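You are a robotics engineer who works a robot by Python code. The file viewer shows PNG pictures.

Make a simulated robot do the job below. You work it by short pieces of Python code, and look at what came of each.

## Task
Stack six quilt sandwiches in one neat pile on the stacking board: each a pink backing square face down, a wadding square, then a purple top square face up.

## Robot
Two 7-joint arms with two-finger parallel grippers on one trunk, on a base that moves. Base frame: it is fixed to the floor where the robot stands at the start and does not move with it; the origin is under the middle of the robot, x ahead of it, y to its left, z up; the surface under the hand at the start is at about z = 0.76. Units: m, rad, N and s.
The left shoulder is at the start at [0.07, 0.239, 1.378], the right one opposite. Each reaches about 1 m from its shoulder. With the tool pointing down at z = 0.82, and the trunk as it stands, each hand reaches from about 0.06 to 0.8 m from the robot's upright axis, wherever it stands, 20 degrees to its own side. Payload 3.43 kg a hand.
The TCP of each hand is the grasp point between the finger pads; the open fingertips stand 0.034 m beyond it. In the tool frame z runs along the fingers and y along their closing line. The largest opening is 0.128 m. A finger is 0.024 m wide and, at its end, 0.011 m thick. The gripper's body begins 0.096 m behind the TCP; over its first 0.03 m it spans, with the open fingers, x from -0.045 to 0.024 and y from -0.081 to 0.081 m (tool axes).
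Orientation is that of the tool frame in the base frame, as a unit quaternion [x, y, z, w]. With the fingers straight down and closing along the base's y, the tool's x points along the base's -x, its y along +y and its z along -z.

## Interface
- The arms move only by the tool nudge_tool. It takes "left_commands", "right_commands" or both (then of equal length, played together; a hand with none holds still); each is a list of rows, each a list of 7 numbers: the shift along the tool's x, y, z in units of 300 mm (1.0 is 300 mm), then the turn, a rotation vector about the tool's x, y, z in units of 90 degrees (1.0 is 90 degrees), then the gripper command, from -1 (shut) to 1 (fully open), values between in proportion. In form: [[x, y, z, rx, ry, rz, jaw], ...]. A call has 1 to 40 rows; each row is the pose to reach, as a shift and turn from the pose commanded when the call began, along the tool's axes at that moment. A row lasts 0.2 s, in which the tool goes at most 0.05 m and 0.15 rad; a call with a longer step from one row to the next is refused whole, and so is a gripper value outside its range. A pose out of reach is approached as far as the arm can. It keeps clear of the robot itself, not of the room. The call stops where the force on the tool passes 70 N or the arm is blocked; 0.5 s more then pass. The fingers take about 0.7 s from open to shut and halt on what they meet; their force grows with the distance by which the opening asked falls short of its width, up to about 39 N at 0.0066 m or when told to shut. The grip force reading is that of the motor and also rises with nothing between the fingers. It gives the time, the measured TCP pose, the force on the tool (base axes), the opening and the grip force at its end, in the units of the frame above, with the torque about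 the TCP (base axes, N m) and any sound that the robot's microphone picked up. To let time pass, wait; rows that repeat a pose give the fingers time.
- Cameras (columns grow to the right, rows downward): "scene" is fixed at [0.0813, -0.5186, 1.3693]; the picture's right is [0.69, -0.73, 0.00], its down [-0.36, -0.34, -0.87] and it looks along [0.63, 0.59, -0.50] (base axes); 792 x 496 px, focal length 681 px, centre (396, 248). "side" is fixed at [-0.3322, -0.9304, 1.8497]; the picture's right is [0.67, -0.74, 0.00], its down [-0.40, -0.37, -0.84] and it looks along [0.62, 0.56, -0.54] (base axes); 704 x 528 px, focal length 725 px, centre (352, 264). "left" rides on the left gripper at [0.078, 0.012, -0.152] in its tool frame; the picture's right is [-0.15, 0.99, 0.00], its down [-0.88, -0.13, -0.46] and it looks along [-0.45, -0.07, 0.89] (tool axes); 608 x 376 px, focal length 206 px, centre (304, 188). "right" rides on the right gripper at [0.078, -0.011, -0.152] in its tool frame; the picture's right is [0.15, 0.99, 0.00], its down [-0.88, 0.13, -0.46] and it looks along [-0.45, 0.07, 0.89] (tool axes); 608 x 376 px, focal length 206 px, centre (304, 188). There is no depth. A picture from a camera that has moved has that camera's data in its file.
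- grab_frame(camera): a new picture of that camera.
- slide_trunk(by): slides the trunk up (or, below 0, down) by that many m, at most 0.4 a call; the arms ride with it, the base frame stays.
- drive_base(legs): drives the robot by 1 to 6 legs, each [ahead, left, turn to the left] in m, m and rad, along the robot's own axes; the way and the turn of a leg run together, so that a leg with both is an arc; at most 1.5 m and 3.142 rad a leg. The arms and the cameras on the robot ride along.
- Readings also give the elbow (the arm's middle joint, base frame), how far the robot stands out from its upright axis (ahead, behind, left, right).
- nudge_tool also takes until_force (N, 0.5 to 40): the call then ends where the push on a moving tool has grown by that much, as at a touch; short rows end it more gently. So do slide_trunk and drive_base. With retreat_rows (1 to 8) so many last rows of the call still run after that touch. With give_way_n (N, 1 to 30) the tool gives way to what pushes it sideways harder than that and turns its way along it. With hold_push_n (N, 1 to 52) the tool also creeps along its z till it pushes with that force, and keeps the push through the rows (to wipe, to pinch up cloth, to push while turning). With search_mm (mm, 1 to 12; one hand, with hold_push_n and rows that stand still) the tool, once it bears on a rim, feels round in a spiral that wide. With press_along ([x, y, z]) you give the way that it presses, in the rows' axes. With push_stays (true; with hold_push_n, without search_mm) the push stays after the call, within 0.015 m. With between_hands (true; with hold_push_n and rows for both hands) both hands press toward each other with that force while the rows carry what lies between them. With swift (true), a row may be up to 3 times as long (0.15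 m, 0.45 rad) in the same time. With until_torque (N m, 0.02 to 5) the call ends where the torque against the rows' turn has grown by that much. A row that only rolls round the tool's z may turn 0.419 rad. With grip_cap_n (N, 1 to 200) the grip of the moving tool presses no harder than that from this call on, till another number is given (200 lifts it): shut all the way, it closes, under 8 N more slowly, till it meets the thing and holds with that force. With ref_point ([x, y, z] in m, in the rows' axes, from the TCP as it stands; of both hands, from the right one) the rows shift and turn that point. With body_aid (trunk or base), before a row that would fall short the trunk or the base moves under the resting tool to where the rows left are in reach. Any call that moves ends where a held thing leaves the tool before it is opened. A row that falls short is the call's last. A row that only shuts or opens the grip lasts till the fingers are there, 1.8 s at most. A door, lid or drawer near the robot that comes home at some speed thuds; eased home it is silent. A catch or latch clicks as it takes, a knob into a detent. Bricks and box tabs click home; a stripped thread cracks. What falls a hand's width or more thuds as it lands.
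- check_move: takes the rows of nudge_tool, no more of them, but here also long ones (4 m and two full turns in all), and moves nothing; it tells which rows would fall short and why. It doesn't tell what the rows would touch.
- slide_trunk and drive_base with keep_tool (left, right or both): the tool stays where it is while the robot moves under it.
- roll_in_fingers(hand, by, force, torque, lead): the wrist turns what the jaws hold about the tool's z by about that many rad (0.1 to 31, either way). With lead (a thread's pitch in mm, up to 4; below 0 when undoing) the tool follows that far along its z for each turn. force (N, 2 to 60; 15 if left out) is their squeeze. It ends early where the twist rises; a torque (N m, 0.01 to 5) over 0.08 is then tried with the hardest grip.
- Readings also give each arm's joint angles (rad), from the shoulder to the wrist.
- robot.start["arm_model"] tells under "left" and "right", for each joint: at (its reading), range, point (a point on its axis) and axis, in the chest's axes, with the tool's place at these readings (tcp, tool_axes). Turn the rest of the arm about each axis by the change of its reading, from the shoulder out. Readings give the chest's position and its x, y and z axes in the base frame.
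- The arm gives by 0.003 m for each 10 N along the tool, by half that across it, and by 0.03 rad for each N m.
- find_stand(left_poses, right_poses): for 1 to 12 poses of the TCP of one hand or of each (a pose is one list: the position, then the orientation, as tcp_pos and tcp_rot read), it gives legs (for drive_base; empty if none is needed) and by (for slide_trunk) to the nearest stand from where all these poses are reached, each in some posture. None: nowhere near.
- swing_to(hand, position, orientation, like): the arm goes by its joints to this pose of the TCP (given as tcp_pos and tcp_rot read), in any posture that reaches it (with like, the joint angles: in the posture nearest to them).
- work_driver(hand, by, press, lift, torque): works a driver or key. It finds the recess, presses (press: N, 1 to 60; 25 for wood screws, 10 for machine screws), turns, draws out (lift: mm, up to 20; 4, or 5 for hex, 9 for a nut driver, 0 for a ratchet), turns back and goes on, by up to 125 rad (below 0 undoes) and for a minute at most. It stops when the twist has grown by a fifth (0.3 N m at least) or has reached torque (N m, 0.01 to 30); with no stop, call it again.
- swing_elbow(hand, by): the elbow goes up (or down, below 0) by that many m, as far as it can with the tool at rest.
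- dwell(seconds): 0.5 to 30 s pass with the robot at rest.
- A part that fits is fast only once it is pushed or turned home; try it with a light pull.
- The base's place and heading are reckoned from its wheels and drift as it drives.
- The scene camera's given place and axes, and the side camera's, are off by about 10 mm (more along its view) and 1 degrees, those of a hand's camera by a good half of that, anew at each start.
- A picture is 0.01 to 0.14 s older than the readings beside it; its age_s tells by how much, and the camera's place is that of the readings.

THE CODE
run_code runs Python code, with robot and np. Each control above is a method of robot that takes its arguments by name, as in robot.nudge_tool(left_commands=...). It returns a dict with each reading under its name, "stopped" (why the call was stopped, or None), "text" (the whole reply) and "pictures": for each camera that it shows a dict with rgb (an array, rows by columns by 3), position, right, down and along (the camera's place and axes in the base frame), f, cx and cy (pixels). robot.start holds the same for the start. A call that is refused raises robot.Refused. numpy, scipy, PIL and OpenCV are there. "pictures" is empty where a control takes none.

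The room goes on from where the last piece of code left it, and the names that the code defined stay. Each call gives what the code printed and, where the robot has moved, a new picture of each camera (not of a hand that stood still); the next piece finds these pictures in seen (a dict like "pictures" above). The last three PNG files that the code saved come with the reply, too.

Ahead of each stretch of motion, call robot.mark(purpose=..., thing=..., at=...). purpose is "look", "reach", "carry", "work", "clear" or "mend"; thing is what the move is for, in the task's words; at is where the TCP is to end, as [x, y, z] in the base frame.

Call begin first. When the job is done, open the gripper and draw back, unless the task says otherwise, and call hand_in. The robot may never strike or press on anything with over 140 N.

Request:
begin()

```text
The code runs in /workdir/runs/start0.
time_s: 0.0
left_tcp_pos: [0.4421, 0.2769, 0.9743]
left_tcp_rot: [0.0, 1.0, 0.001, 0.0]
left_force: [-0.4, 0.9, -0.2]
left_torque: [-0.02, 0.01, -0.01]
left_width: 0.1283
left_gripper_force: 0.1
left_joint angles: [0.436, 0.745, -0.597, 2.225, 0.955, -1.99, 0.946]
left_elbow: [0.2353, 0.5185, 1.0908]
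right_tcp_pos: [0.4989, -0.1547, 1.099]
right_tcp_rot: [0.001, 1.0, -0.001, -0.001]
right_force: [-0.6, -0.1, -0.1]
right_torque: [0.0, 0.05, -0.02]
right_width: 0.1278
right_gripper_force: 0.2
right_joint angles: [1.463, 0.682, -1.555, 2.131, -1.672, 1.571, -1.693]
right_elbow: [0.4205, -0.4858, 1.34]
trunk travel left (down, up): [-0.858, 0.082]
robot x, y, heading: [-0.0, 0.0003, -0.003]
stands out: [0.544, 0.299, 0.601, 0.552]
chest position: [0.0048, -0.0004, 1.3773]
chest axes: [[1.0, 0.0, -0.0035], [0.0, 1.0, -0.0003], [0.0035, 0.0003, 1.0]]
at 0 s; pictures: scene, right, left, side
```

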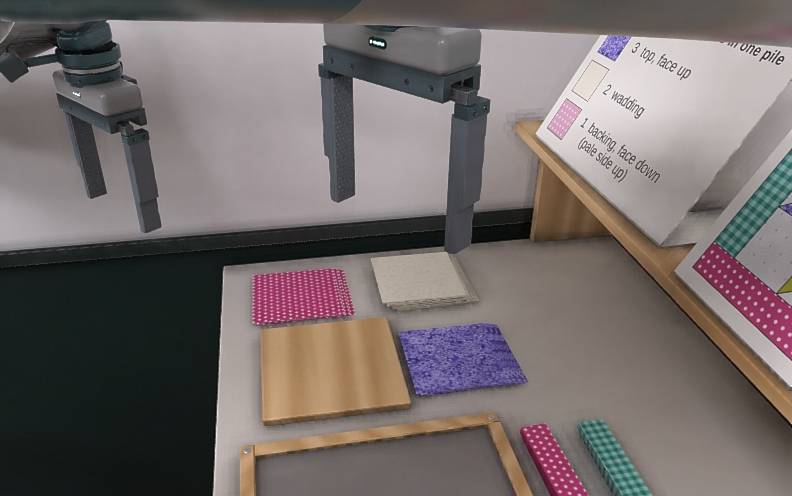

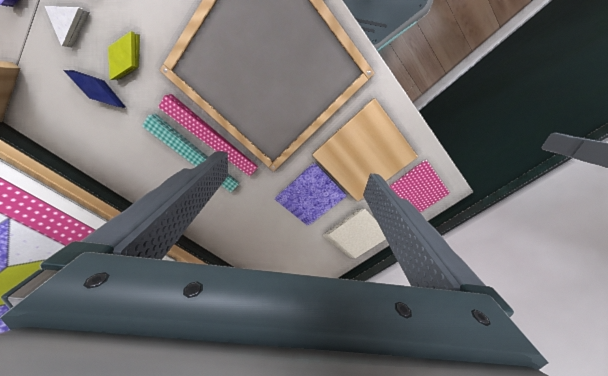

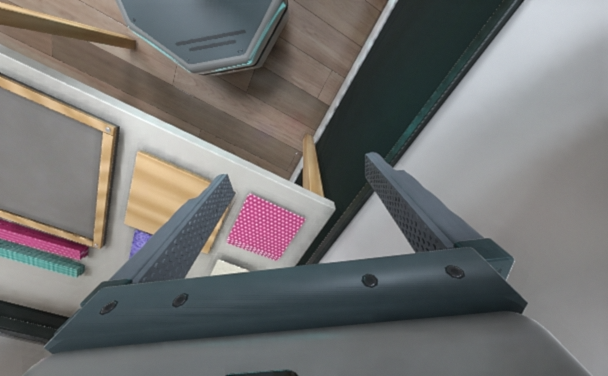

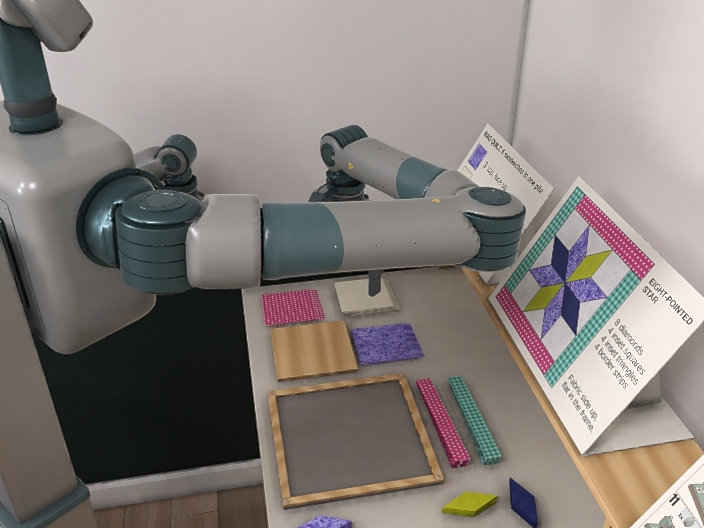

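```python
import numpy as np, cv2
from PIL import Image
print(robot.start.keys())
P=robot.start['pictures']
for k,v in P.items():
    print(k,{a:(b if a!='rgb' else b.shape) for a,b in v.items()})
def crop(p,box,s,name):
    im=Image.fromarray(p['rgb']).crop(box)
    im=im.resize((int(im.width*s),int(im.height*s)),Image.BICUBIC); im.save(name)
crop(P['scene'],(220,230,560,440),4,'a.png')
crop(P['side'],(240,260,450,400),6,'b.png')
crop(P['right'],(260,80,480,280),5,'c.png')
print(robot.start['arm_model'])
print(robot.start['text'])
```

```text
dict_keys(['stopped', 'text', 'time_s', 'left_tcp_pos', 'left_tcp_rot', 'left_force', 'left_torque', 'left_width', 'left_gripper_force', 'left_joint angles', 'left_elbow', 'right_tcp_pos', 'right_tcp_rot', 'right_force', 'right_torque', 'right_width', 'right_gripper_force', 'right_joint angles', 'right_elbow', 'trunk travel left (down, up)', 'robot x, y, heading', 'stands out', 'chest position', 'chest axes', 'pictures', 'arm_model'])
scene {'position': array([ 0.0813, -0.5186,  1.3693]), 'right': array([ 0.6873, -0.7264,  0.    ]), 'down': array([-0.3639, -0.3443, -0.8655]), 'along': array([ 0.6287,  0.5948, -0.5009]), 'f': 681.4, 'cx': 396.0, 'cy': 248.0, 'age_s': 0.088, 'rgb': (496, 792, 3)}
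right {'position': array([ 0.4219, -0.1654,  1.2519]), 'right': array([-1.463e-01,  9.892e-01,  3.000e-04]), 'down': array([0.8811, 0.1302, 0.4547]), 'along': array([ 0.4497,  0.0668, -0.8907]), 'f': 205.8, 'cx': 304.0, 'cy': 188.0, 'age_s': 0.018, 'rgb': (376, 608, 3)}
left {'position': array([0.3649, 0.2879, 1.1274]), 'right': array([1.472e-01, 9.891e-01, 9.000e-04]), 'down': array([ 0.8801, -0.1314,  0.4562]), 'along': array([ 0.4514, -0.0663, -0.8898]), 'f': 205.8, 'cx': 304.0, 'cy': 188.0, 'age_s': 0.017, 'rgb': (376, 608, 3)}
side {'position': array([-0.3322, -0.9304,  1.8497]), 'right': array([ 0.671 , -0.7415,  0.    ]), 'down': array([-0.4037, -0.3653, -0.8388]), 'along': array([ 0.6219,  0.5628, -0.5445]), 'f': 725.3, 'cx': 352.0, 'cy': 264.0, 'age_s': 0.115, 'rgb': (528, 704, 3)}
{'left': {'at': [0.43703, 0.7456, -0.59778, 2.22529, 0.95452, -1.98968, 0.94632], 'range': [[-1.15192, 2.96706], [-0.40143, 2.56563], [-2.56563, 2.56563], [0.03491, 2.51327], [-2.86234, 2.86234], [-2.00713, 2.00713], [-3.00197, 3.00197]], 'point': [[0.0651, 0.1629, 0.0006], [0.0651, 0.239, 0.0007], [0.1054, 0.3262, -0.0847], [0.2291, 0.5162, -0.2837], [0.3125, 0.4458, -0.2566], [0.4342, 0.2761, -0.1627], [0.4346, 0.2762, -0.2177]], 'axis': [[0.0, -1.0, -0.0003], [0.9045, -0.0001, 0.4264], [-0.3133, -0.6787, 0.6643], [-0.2698, -0.607, -0.7474], [-0.5316, 0.7411, -0.41], [-0.8111, -0.5849, -0.0055], [-0.0066, -0.0003, 1.0]], 'slides': [False, False, False, False, False, False, False], 'tcp': [0.4358, 0.2762, -0.3987], 'tool_axes': [[-1.0, -0.0002, -0.0066], [-0.0002, 1.0, 0.0003], [0.0066, 0.0003, -1.0]]}, 'right': {'at': [1.46276, 0.68312, -1.55561, 2.1314, -1.67237, 1.5701, -1.69384], 'range': [[-1.15192, 2.96706], [-0.40143, 2.56563], [-2.56563, 2.56563], [0.03491, 2.51327], [-2.86234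, 2.86234], [-2.00713, 2.00713], [-3.00197, 3.00197]], 'point': [[0.0652, -0.1637, 0.0005], [0.0652, -0.2399, 0.0005], [0.1643, -0.321, -0.0099], [0.4162, -0.4849, -0.0359], [0.4616, -0.382, -0.0389], [0.4897, -0.1549, -0.0389], [0.4901, -0.1549, -0.0939]], 'axis': [[0.0, -1.0, -0.0003], [-0.1043, 0.0003, -0.9945], [0.7714, -0.6312, -0.0811], [0.0947, -0.0121, 0.9954], [0.1228, 0.9924, 0.0004], [-0.9924, 0.1228, -0.0059], [0.006, 0.0003, -1.0]], 'slides': [False, False, False, False, False, False, False], 'tcp': [0.4912, -0.1548, -0.2749], 'tool_axes': [[-1.0, 0.0001, -0.006], [0.0001, 1.0, 0.0003], [0.006, 0.0003, -1.0]]}}
time_s: 0.0
left_tcp_pos: [0.4421, 0.2769, 0.9743]
left_tcp_rot: [0.0, 1.0, 0.001, 0.0]
left_force: [-0.4, 0.9, -0.2]
left_torque: [-0.02, 0.01, -0.01]
left_width: 0.1283
left_gripper_force: 0.1
left_joint angles: [0.436, 0.745, -0.597, 2.225, 0.955, -1.99, 0.946]
left_elbow: [0.2353, 0.5185, 1.0908]
right_tcp_pos: [0.4989, -0.1547, 1.099]
right_tcp_rot: [0.001, 1.0, -0.001, -0.001]
right_force: [-0.6, -0.1, -0.1]
right_torque: [0.0, 0.05, -0.02]
right_width: 0.1278
right_gripper_force: 0.2
right_joint angles: [1.463, 0.682, -1.555, 2.131, -1.672, 1.571, -1.693]
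right_elbow: [0.4205, -0.4858, 1.34]
trunk travel left (down, up): [-0.858, 0.082]
robot x, y, heading: [-0.0, 0.0003, -0.003]
stands out: [0.544, 0.299, 0.601, 0.552]
chest position: [0.0048, -0.0004, 1.3773]
chest axes: [[1.0, 0.0, -0.0035], [0.0, 1.0, -0.0003], [0.0035, 0.0003, 1.0]]
at 0 s; pictures: a.png, b.png, c.png
```

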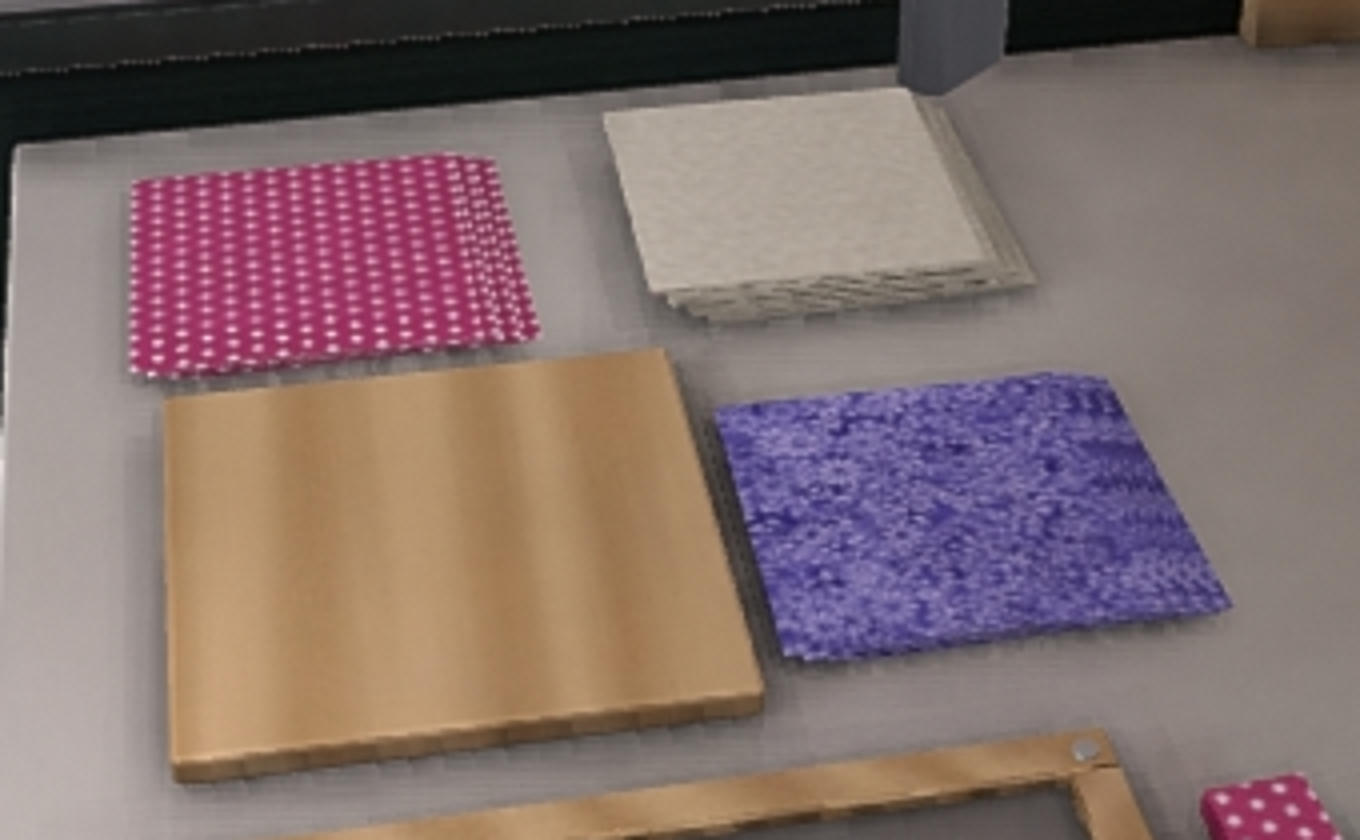

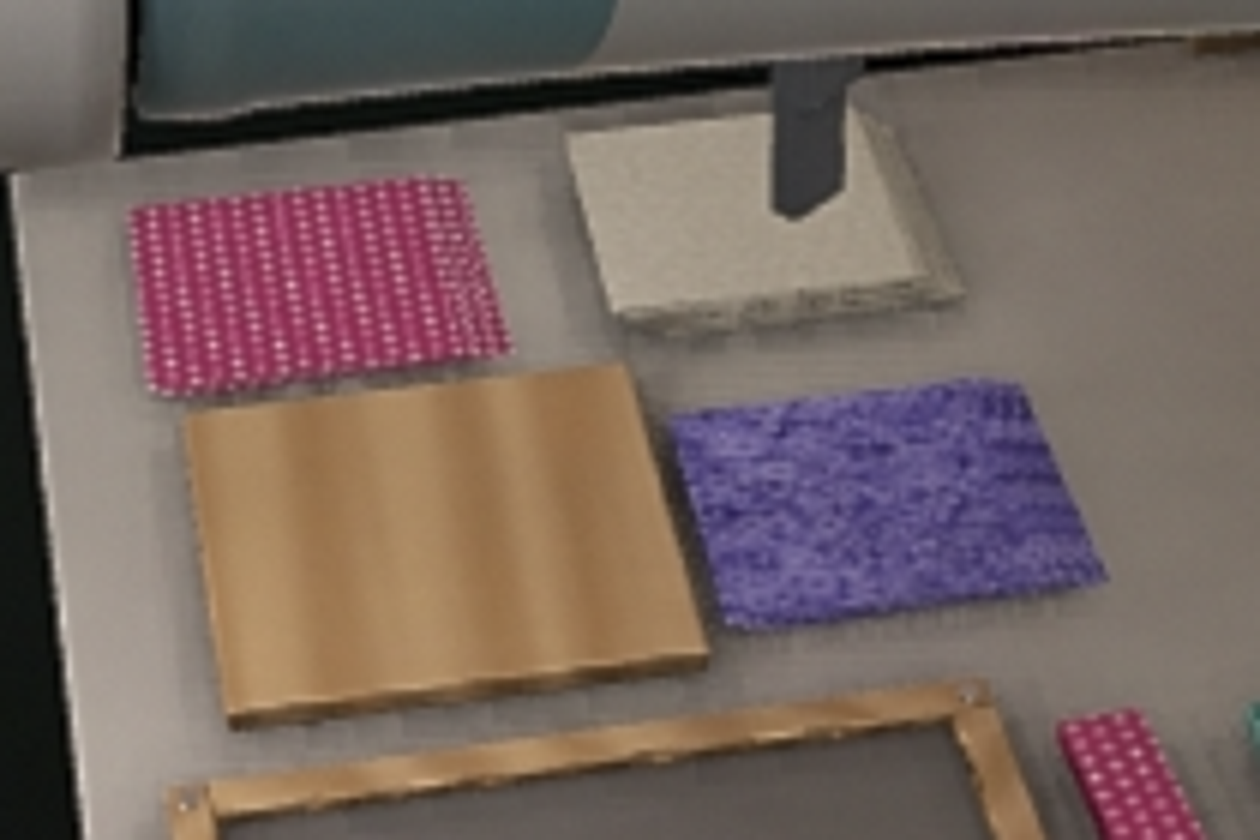

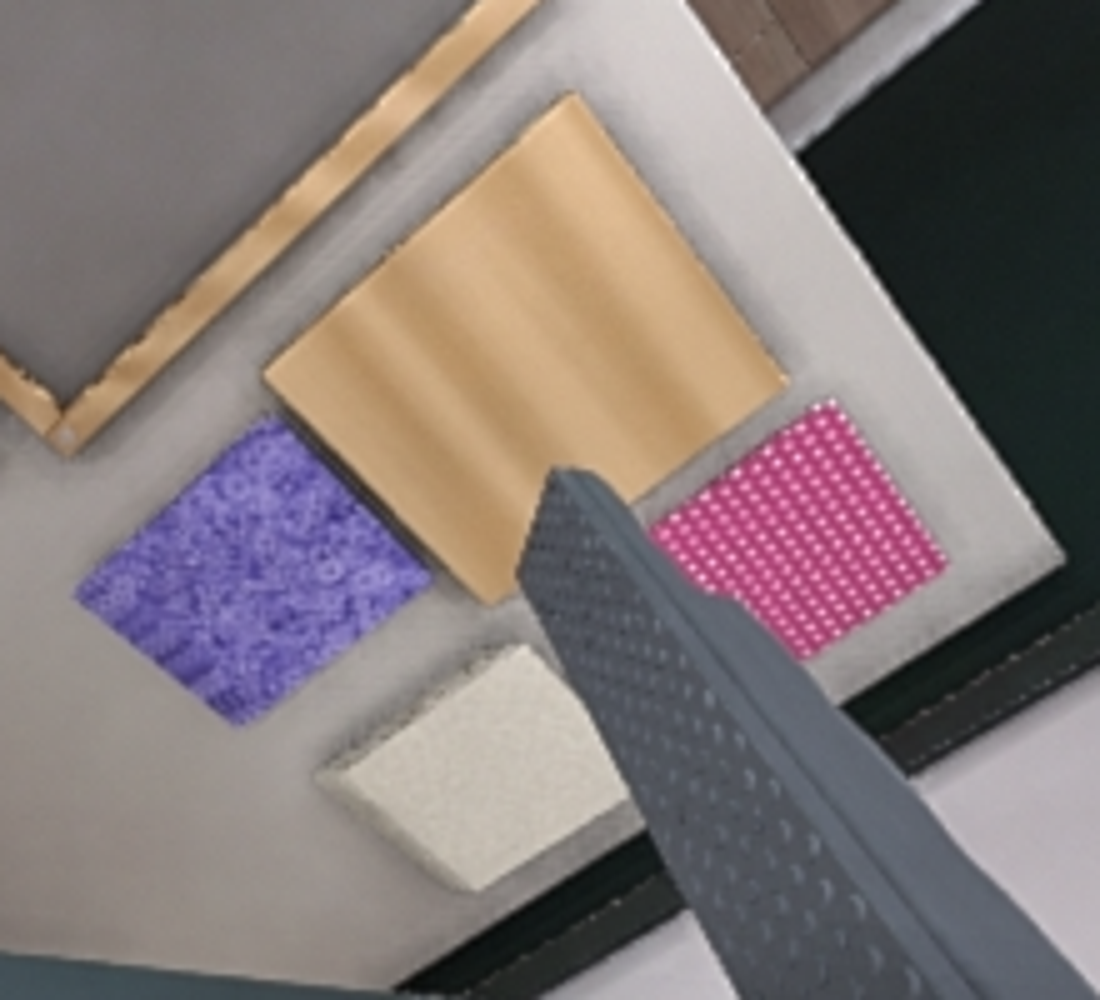

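```python
def ray(p,u,v):
    d=p['along']+p['right']*(u-p['cx'])/p['f']+p['down']*(v-p['cy'])/p['f']
    return d/np.linalg.norm(d)
def hit(p,u,v,z):
    d=ray(p,u,v); t=(z-p['position'][2])/d[2]; return p['position']+t*d
def proj(p,X):
    X=np.asarray(X,float)-p['position']
    a=X@p['along']
    return np.stack([p['cx']+p['f']*(X@p['right'])/a,p['cy']+p['f']*(X@p['down'])/a],-1)
def tri(obs):
    A=np.zeros((3,3));b=np.zeros(3)
    for p,u,v in obs:
        d=ray(p,u,v);M=np.eye(3)-np.outer(d,d);A+=M;b+=M@p['position']
    X=np.linalg.solve(A,b)
    return X,[np.round(proj(p,X)-[u,v],1) for p,u,v in obs]
# board corners
sc=lambda x,y:(220+x/4-.5,230+y/4-.5)
sd=lambda x,y:(240+x/6-.5,260+y/6-.5)
rc=lambda x,y:(260+x/5-.5,80+y/5-.5)
B={'fl':((165,400),(185,417),(790,380)),'bl':((665,348),(626,365),(492,604)),'br':((763,692),(708,652),(263,374)),'fr':((172,764),(228,716),(575,92))}
for k,(a,b,c) in B.items():
    print(k,tri([(P['scene'],*sc(*a)),(P['side'],*sd(*b)),(P['right'],*rc(*c))]), hit(P['scene'],*sc(*a),0.77),hit(P['right'],*rc(*c),0.77))
crop(P['scene'],(520,20,792,260),4,'a.png')
crop(P['side'],(440,110,570,240),8,'b.png')
crop(P['left'],(100,130,350,300),5,'c.png')
```

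```text
fl (array([0.51829729, 0.11436393, 0.80593731]), [array([18.9, -0.7]), array([-6.1, -0.2]), array([ 4.1, -4. ])]) [0.52625298 0.17329083 0.77      ] [0.53700978 0.13094304 0.77      ]
bl (array([0.65132958, 0.00787644, 0.81123108]), [array([16.9, -0.9]), array([-7.1, -0.5]), array([ 2. , -2.4])]) [0.67435297 0.06358234 0.77      ] [0.68088881 0.02081871 0.77      ]
br (array([ 0.5569205 , -0.12183782,  0.79855986]), [array([17.9, -1.5]), array([-6.9,  0.2]), array([ 2.1, -2.2])]) [ 0.56318907 -0.08744791  0.77      ] [ 0.57152139 -0.1232523   0.77      ]
fr (array([ 0.41967814, -0.01486433,  0.79454959]), [array([20. , -1.5]), array([-6.7,  0.2]), array([ 3.2, -4. ])]) [0.41584057 0.02239288 0.77      ] [ 0.42801794 -0.01120503  0.77      ]
at 0 s; pictures: a.png, b.png, c.png
```

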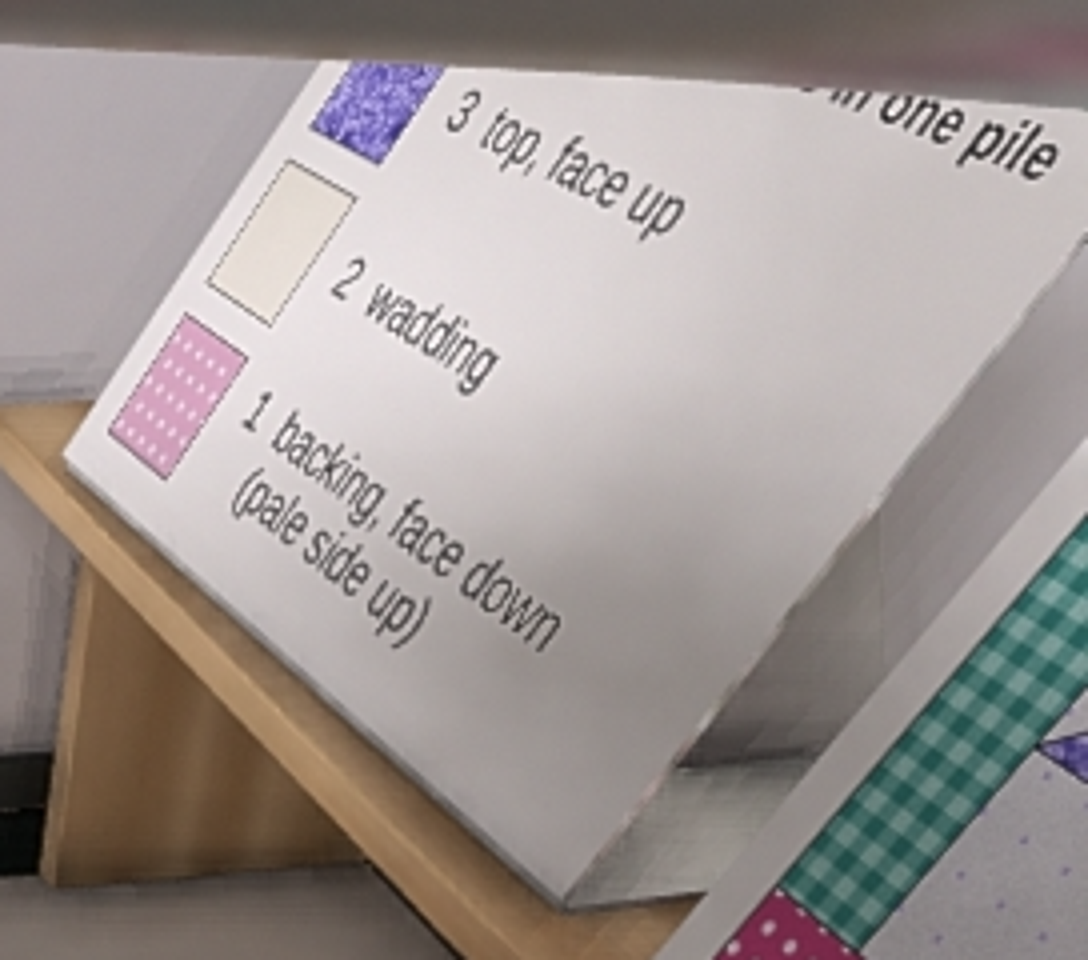

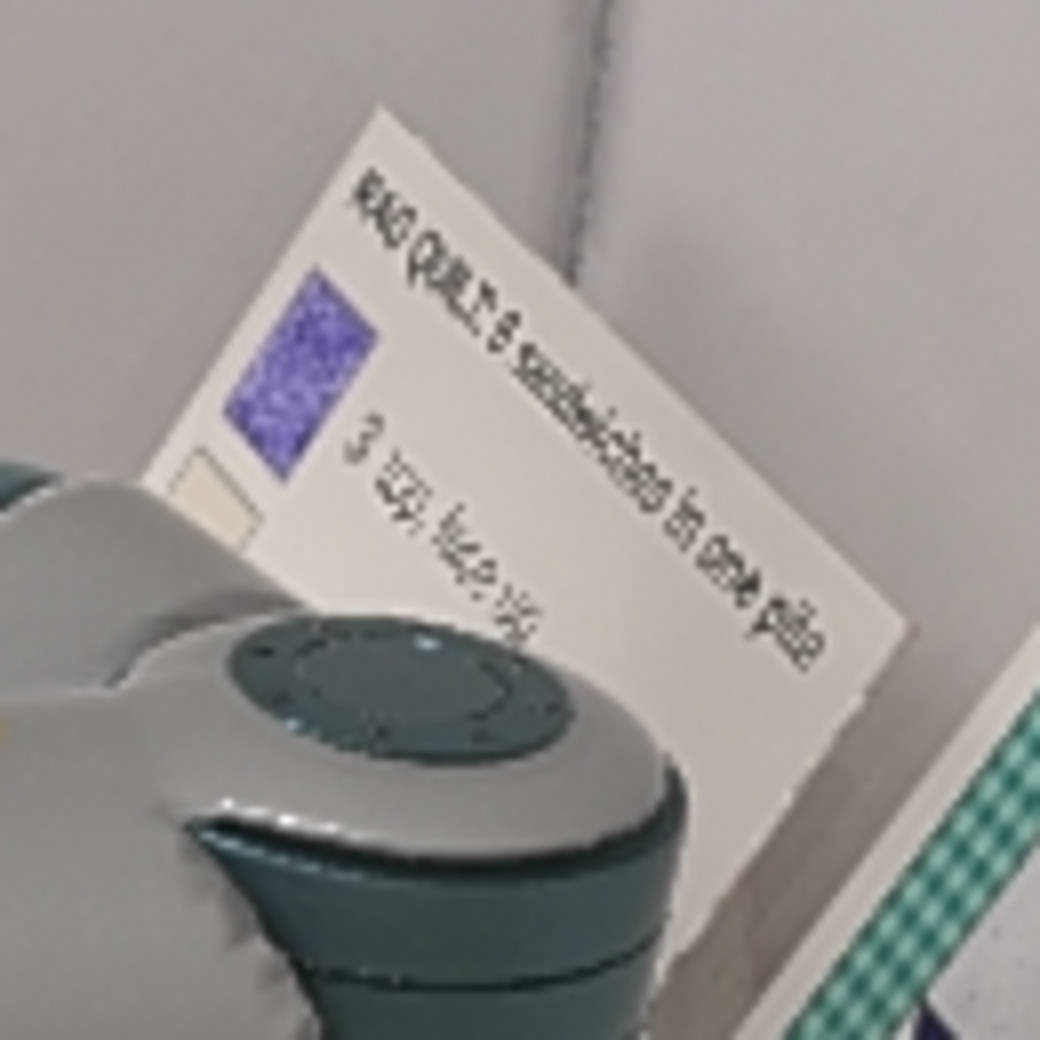

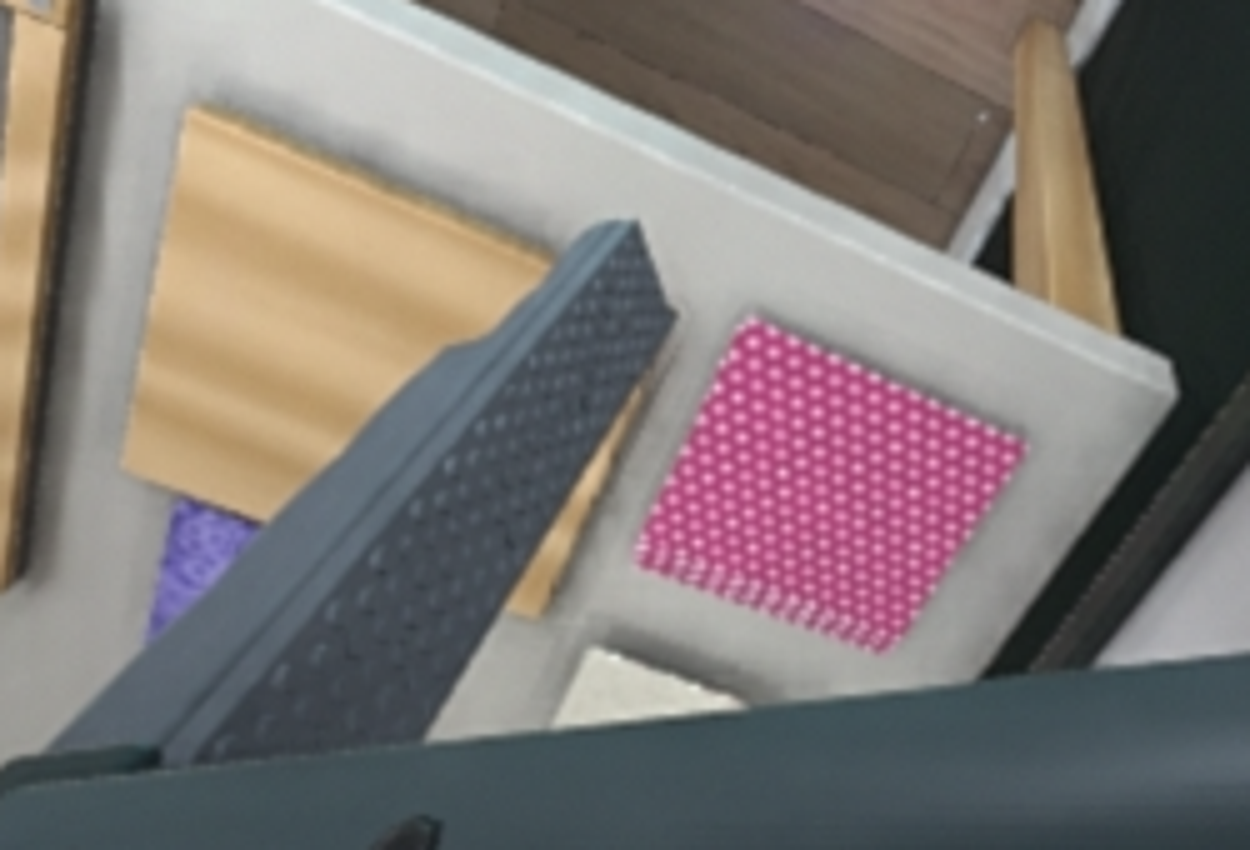

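```python
from scipy.spatial.transform import Rotation as Rot
S=robot.start
def pose(r,h): return np.array(r[h+'_tcp_pos'],float),Rot.from_quat(r[h+'_tcp_rot']).as_matrix()
def tipcorners(w):
    out=[]
    for s in(-1,1):
        for y in (w/2,w/2+0.011):
            for x in(-0.012,0.012):
                out.append([x,s*y,0.034])
    return np.array(out)
def overlay(p,pts,box,s,name=None,col=(255,255,0)):
    im=Image.fromarray(p['rgb']).crop(box); im=np.array(im.resize((int(im.width*s),int(im.height*s)),Image.BICUBIC))
    if len(pts):
      for q in proj(p,pts):
        cv2.circle(im,(int((q[0]+.5-box[0])*s),int((q[1]+.5-box[1])*s)),3,col,-1)
    if name: Image.fromarray(im).save(name)
    return im
pl,Rl=pose(S,'left');pr,Rr=pose(S,'right')
TL=pl+tipcorners(0.128)@Rl.T;TR=pr+tipcorners(0.128)@Rr.T
a=overlay(P['scene'],np.vstack([TL,TR]),(60,150,200,260),7)
b=overlay(P['scene'],np.vstack([TL,TR]),(300,160,500,270),7)
Image.fromarray(np.vstack([np.pad(a,((0,0),(0,b.shape[1]-a.shape[1]),(0,0))),b])).save('a.png')
a=overlay(P['left'],TL,(190,130,420,230),6)
b=overlay(P['right'],TR,(190,130,420,230),6)
Image.fromarray(np.vstack([a,b])).save('b.png')
overlay(P['right'],[],(0,0,608,376),2.5,'c.png')
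```

```text
at 0 s; pictures: a.png, b.png, c.png
```

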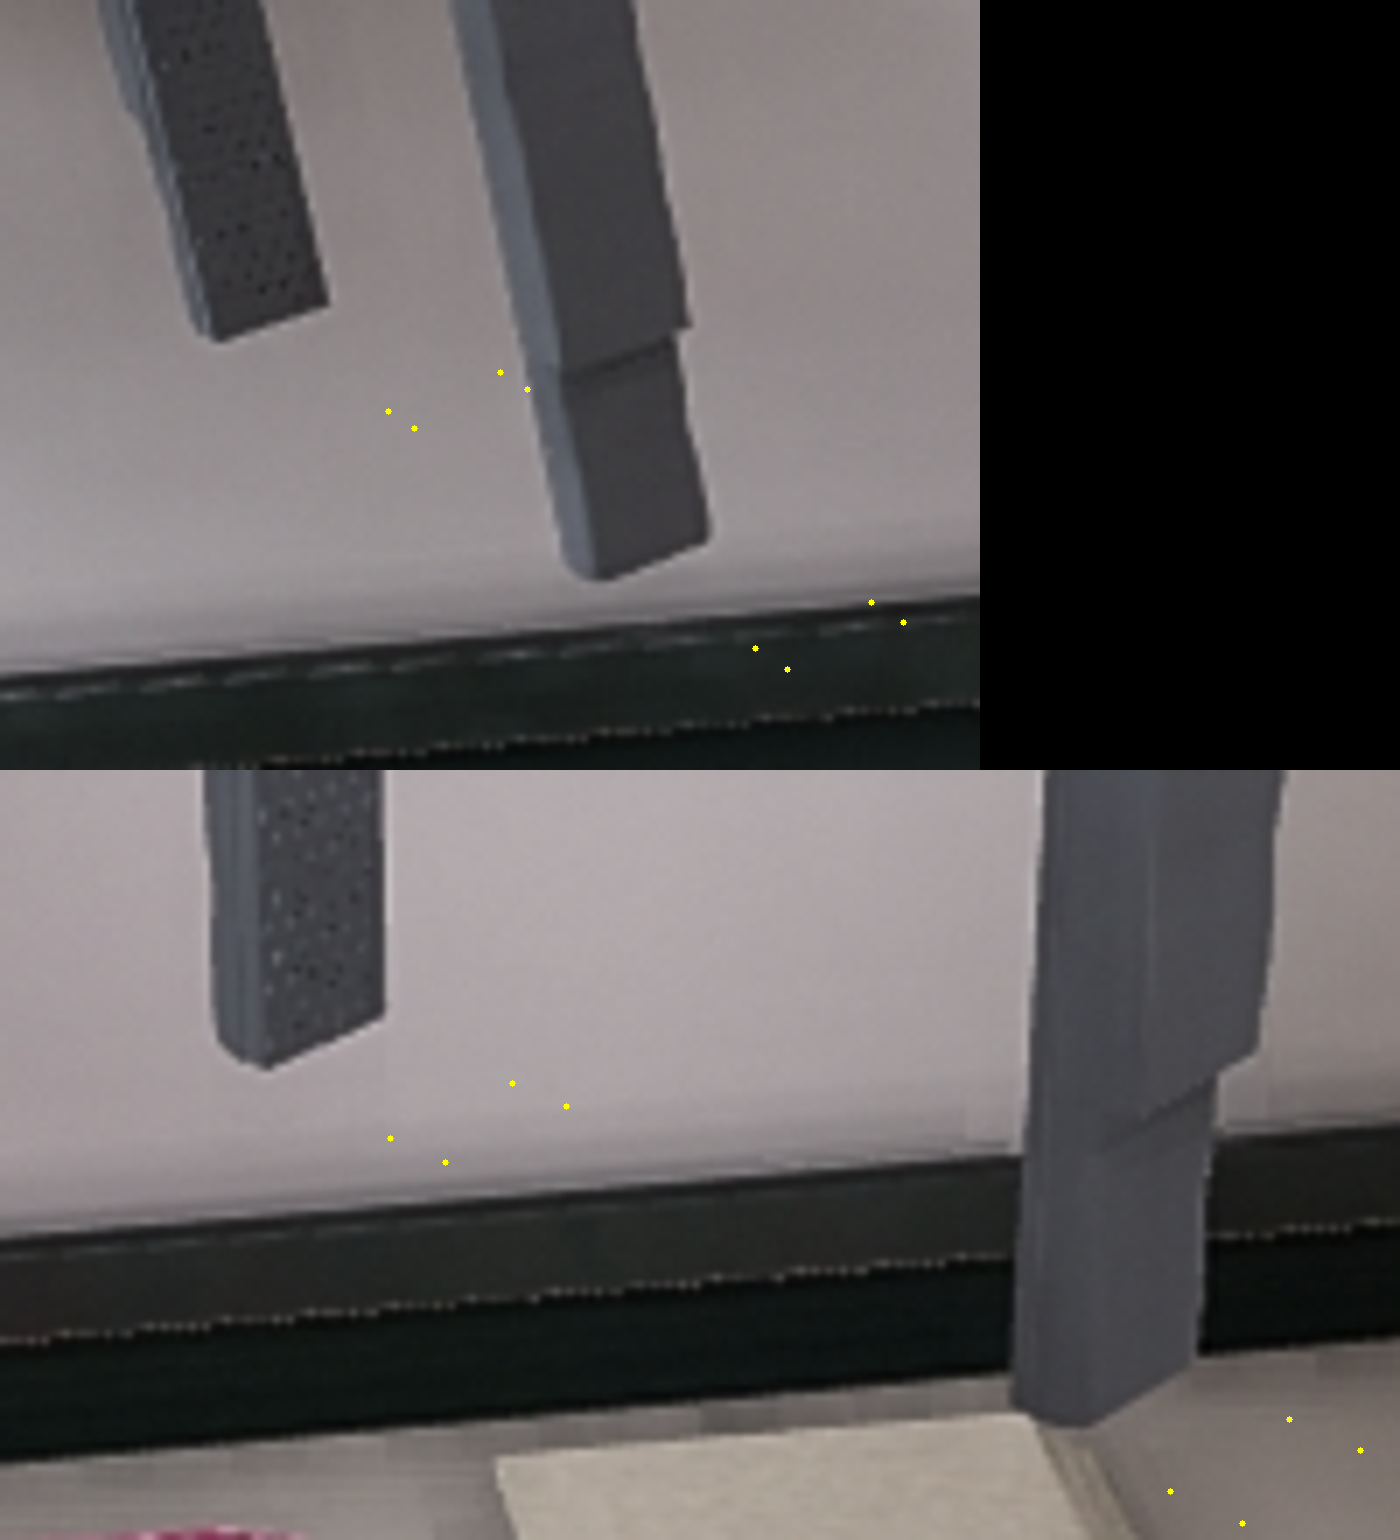

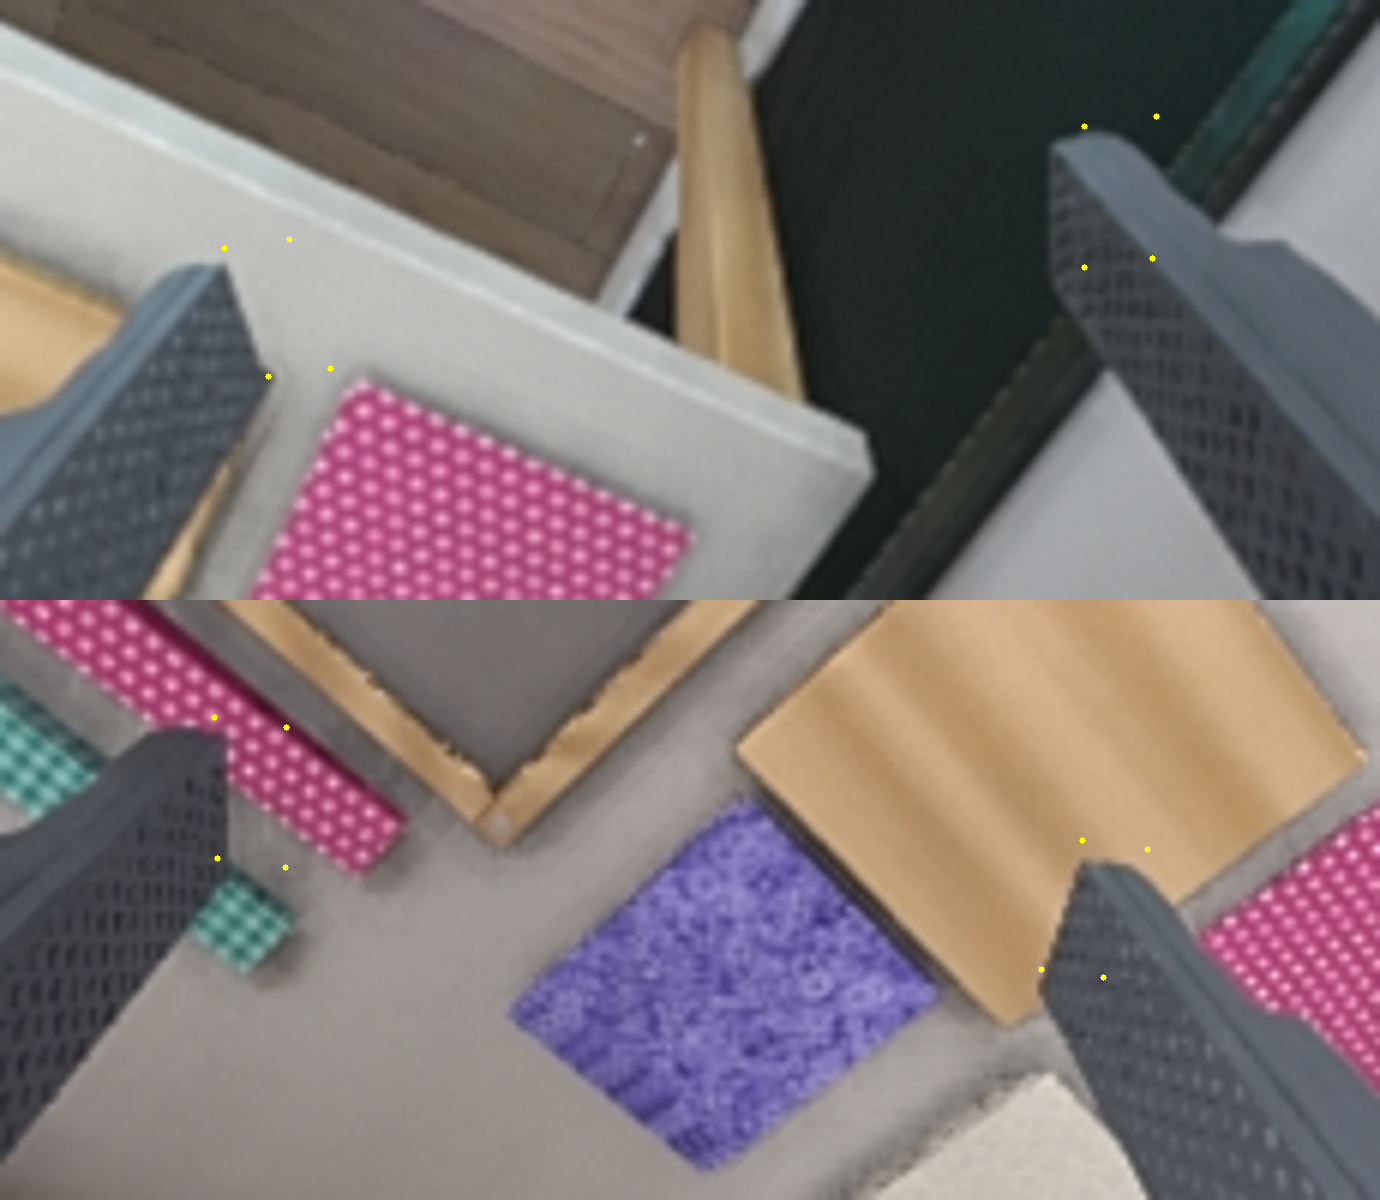

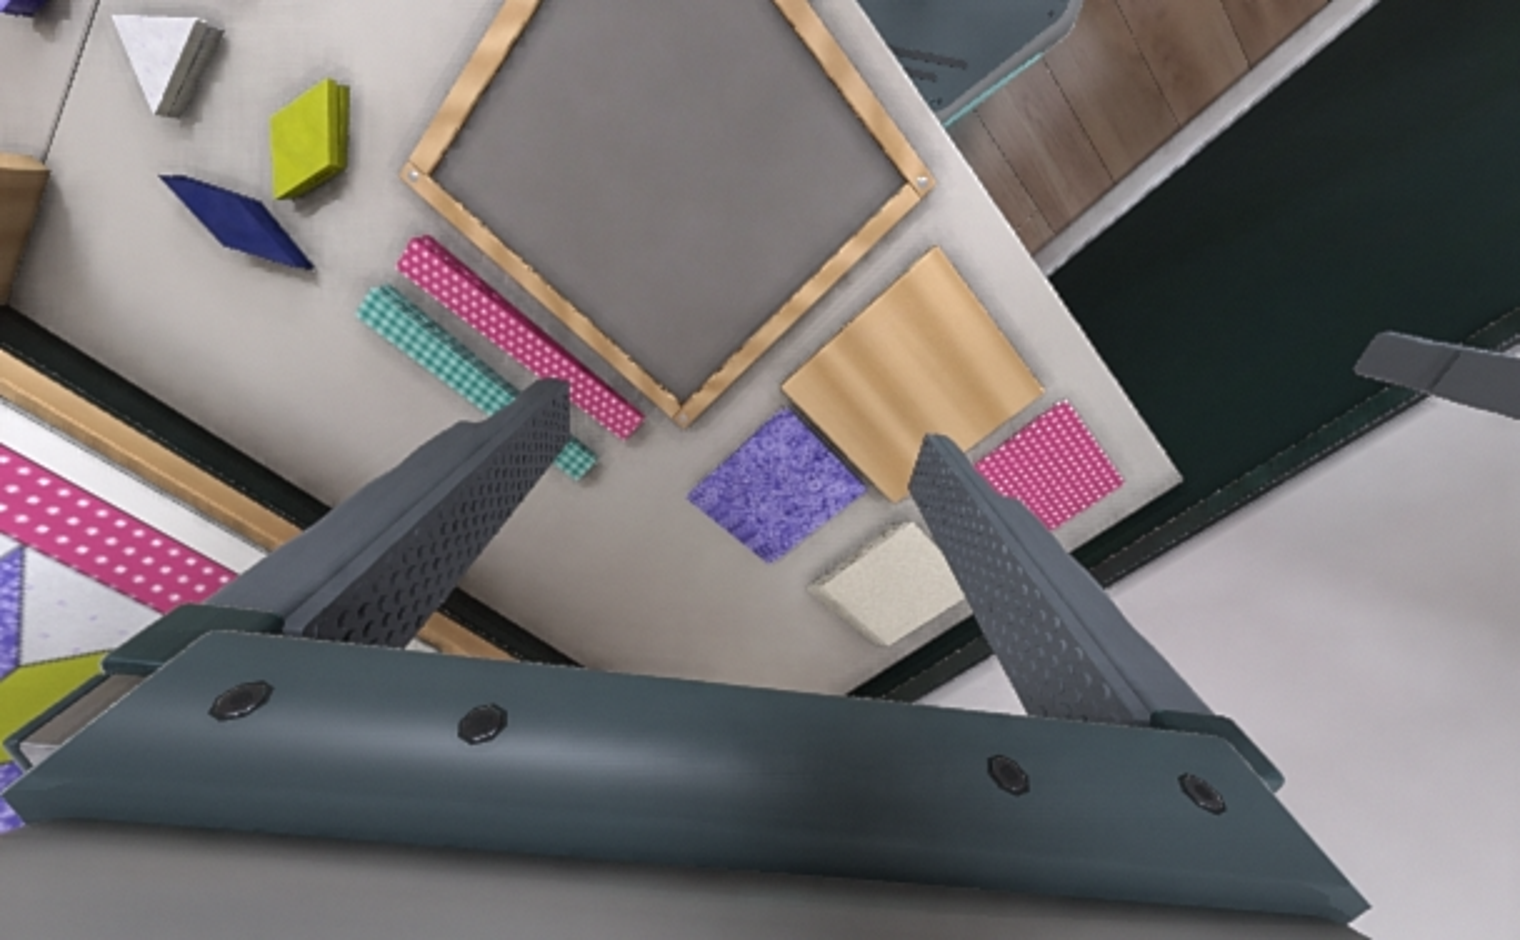

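```python
from scipy.optimize import least_squares
def camR(p): return np.stack([p['right'],p['down'],p['along']],1)
def ortho(M):
    U,_,V=np.linalg.svd(M); return U@V
CAL={k:np.zeros(6) for k in('scene','side','left','right')}
def fix(p,name,c=None):
    c=CAL[name] if c is None else c
    R=ortho(camR(p)); q=dict(p)
    q['position']=p['position']+R@c[:3]
    R2=R@Rot.from_rotvec(c[3:]).as_matrix()
    q['right'],q['down'],q['along']=R2[:,0],R2[:,1],R2[:,2]
    return q
z=lambda x0,y0,s:(lambda x,y:(x0+x/s-.5,y0+y/s-.5))
OBS=[] # (cam name, pic, point id or xyz, u,v, sigma)
def add(name,pic,pt,uv,sig=0.6): OBS.append((name,{k:v for k,v in pic.items() if k!='rgb'},pt,uv[0],uv[1],sig))
wl=wr=0.128
def tp(p,R,x,y): return p+R@np.array([x,y,0.034])
A_=z(60,150,7);B_=z(300,160,7);C_=z(190,130,6)
add('scene',P['scene'],tp(pl,Rl,.012,.064),A_(218,342));add('scene',P['scene'],tp(pl,Rl,-.012,.064),A_(330,304));add('scene',P['scene'],tp(pl,Rl,.012,-.064),A_(563,566),1)
add('scene',P['scene'],tp(pr,Rr,.012,.064),B_(268,300));add('scene',P['scene'],tp(pr,Rr,-.012,.064),B_(386,246));add('scene',P['scene'],tp(pr,Rr,.012,-.064),B_(1010,632),1)
for x,y,uv in((.012,-.064,(225,263)),(-.012,-.064,(272,388)),(.012,.064,(1052,146)),(-.012,.064,(1052,286))): add('left',P['left'],tp(pl,Rl,x,y),C_(*uv))
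for x,y,uv in((.012,-.064,(226,138)),(-.012,-.064,(229,266)),(.012,.064,(1083,262)),(-.012,.064,(1041,392))): add('right',P['right'],tp(pr,Rr,x,y),C_(*uv))
for k,(a,b,c) in B.items():
    add('scene',P['scene'],'B'+k,sc(*a));add('side',P['side'],'B'+k,sd(*b));add('right',P['right'],'B'+k,rc(*c))
lc=z(100,130,5)
add('left',P['left'],'Bfr',lc(190,108));add('left',P['left'],'Bbr',lc(122,466))
add('scene',P['scene'],'Tfl',sc(16,146));add('side',P['side'],'Tfl',sd(8,174));add('right',P['right'],'Tfl',rc(1066,560));add('left',P['left'],'Tfl',lc(1177,395))
add('scene',P['scene'],'Pfl',sc(131,182));add('side',P['side'],'Pfl',sd(128,210));add('right',P['right'],'Pfl',rc(949,566));add('left',P['left'],'Pfl',lc(1029,443))
add('scene',P['scene'],'Pfr',sc(129,373));add('side',P['side'],'Pfr',sd(148,390));add('right',P['right'],'Pfr',rc(830,397));add('left',P['left'],'Pfr',lc(750,314))
add('scene',P['scene'],'Wfr',sc(650,291));add('side',P['side'],'Wfr',sd(612,315));add('right',P['right'],'Wfr',rc(525,644));add('left',P['left'],'Wfr',lc(595,648))
add('scene',P['scene'],'Wbl',sc(904,88));add('right',P['right'],'Wbl',rc(480,888))
add('scene',P['scene'],'Wbr',sc(986,260));add('right',P['right'],'Wbr',rc(345,771));add('side',P['side'],'Wbr',sd(927,275))
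add('scene',P['scene'],'Wfl',sc(604,114));add('side',P['side'],'Wfl',sd(566,134))
add('scene',P['scene'],'Vfl',sc(714,409));add('side',P['side'],'Vfl',sd(670,415));add('right',P['right'],'Vfl',rc(434,577))
add('scene',P['scene'],'Vfr',sc(783,655));add('side',P['side'],'Vfr',sd(724,624));add('right',P['right'],'Vfr',rc(268,414))
add('scene',P['scene'],'Vbr0',sc(1233,604));add('side',P['side'],'Vbr0',sd(1108,579));add('right',P['right'],'Vbr0',rc(75,596))
add('scene',P['scene'],'Sbl',sc(1086,749));add('side',P['side'],'Sbl',sd(968,696));add('right',P['right'],'Sbl',rc(68,436))
fr_=z(0,0,2.5)
add('side',P['side'],'Sfl',sd(186,804));add('right',P['right'],'Sfl',fr_(922,181));add('scene',P['scene'],'Sfl',(246.3,451),1)
add('right',P['right'],'Sbr',fr_(414,175));add('side',P['side'],'Sbr',(437,474),1.5)
PRI={'Tfl':(0.76,0.005)}
def BA(verbose=True):
    ids=sorted({o[2] for o in OBS if isinstance(o[2],str)})
    X0=[]
    for i in ids:
        o=[o for o in OBS if isinstance(o[2],str) and o[2]==i][0]; X0.append(hit(fix(o[1],o[0]),o[3],o[4],0.77))
    names=list(CAL); x0=np.concatenate([CAL[n] for n in names]+X0)
    def res(x):
        c={n:x[6*i:6*i+6] for i,n in enumerate(names)}; X=dict(zip(ids,x[24:].reshape(-1,3))); r=[]
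        for n,p,pt,u,v,s in OBS:
            r+=list((proj(fix(p,n,c[n]),X[pt] if isinstance(pt,str) else pt)-[u,v])/s)
        for n in names:
            k=1 if n in('scene','side') else .6
            r+=list(c[n]/(k*np.array([.01,.01,.015,.017,.017,.017])))
        for i,(zz,s) in PRI.items(): r.append((X[i][2]-zz)/s)
        return np.array(r)
    s=least_squares(res,x0,loss='soft_l1',f_scale=2)
    for i,n in enumerate(names): CAL[n]=s.x[6*i:6*i+6]
    X=dict(zip(ids,s.x[24:].reshape(-1,3)))
    if verbose:
        r=res(s.x)
        for j,o in enumerate(OBS):
            e=r[2*j:2*j+2]*o[5]
            if np.linalg.norm(e)>1: print('res',o[0],o[2],e.round(1))
        for n in names: print(n,(CAL[n][:3]*1000).round(1),np.degrees(CAL[n][3:]).round(2))
    return X
X=BA()
for k,v in X.items(): print(k,v.round(4))
```

```text
res scene [ 0.51095976 -0.09079221  1.06484803] [ 1.  -0.4]
res scene [ 0.48670411 -0.21874365  1.06515224] [-1.2  0.3]
res right [ 0.48670411 -0.21874365  1.06515224] [ 0.4 -1.1]
res right [ 0.51070401 -0.2187917   1.06510429] [0.1 2.6]
res side Wbr [-1.2  0.4]
scene [11.1  2.3 16.3] [-0.84  1.08  0.09]
side [5.1 3.2 1.2] [-0.37 -0.52  0.18]
left [ 7.2 -4.4  7.3] [-0.18  0.08  0.04]
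right [ 1.8 -3.9 13.1] [-0.13  0.7  -0.35]
Bbl [0.6769 0.025  0.7688]
Bbr [ 0.5703 -0.1164  0.7682]
Bfl [0.5342 0.1308 0.7703]
Bfr [ 0.4289 -0.0083  0.768 ]
Pfl [0.6187 0.2612 0.7628]
Pfr [0.5412 0.1611 0.7624]
Sbl [ 0.6146 -0.2049  0.7717]
Sbr [ 0.4441 -0.4289  0.7766]
Sfl [ 0.385  -0.036   0.7722]
Tfl [0.6076 0.3254 0.7574]
Vbr0 [ 0.7118 -0.1946  0.7587]
Vfl [ 0.6674 -0.0078  0.7645]
Vfr [ 0.5884 -0.1092  0.7666]
Wbl [0.8729 0.0726 0.7724]
Wbr [ 0.7974 -0.0288  0.7721]
Wfl [0.7896 0.1656 0.758 ]
Wfr [0.6944 0.0485 0.7734]
at 0 s; pictures: none, as the robot has not moved
```

```python
d1=(X['Bfl']-X['Bfr'])+(X['Bbl']-X['Bbr'])+(X['Sbl']-X['Sbr'])
d2=(X['Bbl']-X['Bfl'])+(X['Bbr']-X['Bfr'])+(X['Sbl']-X['Sfl'])
print(np.degrees(np.arctan2(d1[1],d1[0]))-90,np.degrees(np.arctan2(d2[1],d2[0])))
TH=np.radians(-36.8)
RT=Rot.from_euler('z',TH).as_matrix()
W=lambda u,v,z:RT@np.array([u,v,z],float)
T=lambda p:np.asarray(p)@RT
for k,v in X.items(): print(k,T(v).round(4))
L0=fix(P['left'],'left');R0=fix(P['right'],'right');S0=fix(P['scene'],'scene');D0=fix(P['side'],'side')
print('floor/wall',T(hit(L0,*C_(600,300),0)),T(hit(L0,*C_(750,10),0)),T(hit(R0,*fr_(1040,255),0)),T(hit(R0,*fr_(1335,0),0)))
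print('shelf leg',T(hit(S0,531,241,0.758)), 'table back',T(hit(R0,*fr_(10,305),0.758)),T(hit(R0,*fr_(580,665),0.758)))
x,e=tri([(S0,515,122),(D0,464,268)]);print('shelf corner',T(x),e)
for k in('left_tcp_pos','left_elbow','right_tcp_pos','right_elbow'): print(k,T(S[k]).round(3))
def ortho_view(p,u0,u1,v0,v1,zz,ppm=3000):
    # image: up=+u, left=+v
    us=u1-(np.arange(int((u1-u0)*ppm))+.5)/ppm; vs=v1-(np.arange(int((v1-v0)*ppm))+.5)/ppm
    U,V=np.meshgrid(us,vs,indexing='ij'); Pw=np.stack([U,V,np.full_like(U,zz)],-1)@RT.T
    q=proj(p,Pw).astype(np.float32)
    return cv2.remap(p['rgb'],q[...,0],q[...,1],cv2.INTER_CUBIC)
def grid(im,u0,u1,v0,v1,ppm,step=0.05):
    im=im.copy()
    for u in np.arange(np.ceil(u0/step)*step,u1,step):
        y=int((u1-u)*ppm); cv2.line(im,(0,y),(12,y),(255,255,0),1); cv2.putText(im,'%.2f'%u,(14,y+4),0,0.4,(255,255,0),1)
    for v in np.arange(np.ceil(v0/step)*step,v1,step):
        x=int((v1-v)*ppm); cv2.line(im,(x,0),(x,12),(255,255,0),1); cv2.putText(im,'%.2f'%v,(x-14,24),0,0.4,(255,255,0),1)
    return im
bx=(0.26,0.74,0.18,0.66)
Image.fromarray(grid(ortho_view(S0,*bx,0.765,2500),*bx,2500)).save('a.png')
```

```text
-37.16857610933401 -36.69506586204159
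Bbl [0.527  0.4255 0.7688]
Bbr [0.5263 0.2484 0.7682]
Bfl [0.3494 0.4247 0.7703]
Bfr [0.3484 0.2503 0.768 ]
Pfl [0.3389 0.5798 0.7628]
Pfr [0.3369 0.4532 0.7624]
Sbl [0.6149 0.2041 0.7717]
Sbr [ 0.6125 -0.0774  0.7766]
Sfl [0.3298 0.2018 0.7722]
Tfl [0.2916 0.6245 0.7574]
Vbr0 [0.6865 0.2705 0.7587]
Vfl [0.5391 0.3936 0.7645]
Vfr [0.5366 0.265  0.7666]
Wbl [0.6555 0.5811 0.7724]
Wbr [0.6558 0.4546 0.7721]
Wfl [0.533  0.6056 0.758 ]
Wfr [0.527  0.4548 0.7734]
floor/wall [0.61392185 0.6282902  0.        ] [0.29501878 0.61891113 0.        ] [0.04935386 0.63292046 0.        ] [-0.57094104  0.62644507  0.        ]
shelf leg [0.81896382 0.61277975 0.758     ] table back [ 0.96817037 -0.28397063  0.758     ] [0.97085451 0.34127702 0.758     ]
shelf corner [ 0.57863853 -0.03735091  1.22444876] [array([113.7,  10.8]), array([-39.4,  -4.6])]
left_tcp_pos [0.188 0.487 0.974]
left_elbow [-0.122  0.556  1.091]
right_tcp_pos [0.492 0.175 1.099]
right_elbow [ 0.628 -0.137  1.34 ]
at 0 s; pictures: a.png
```

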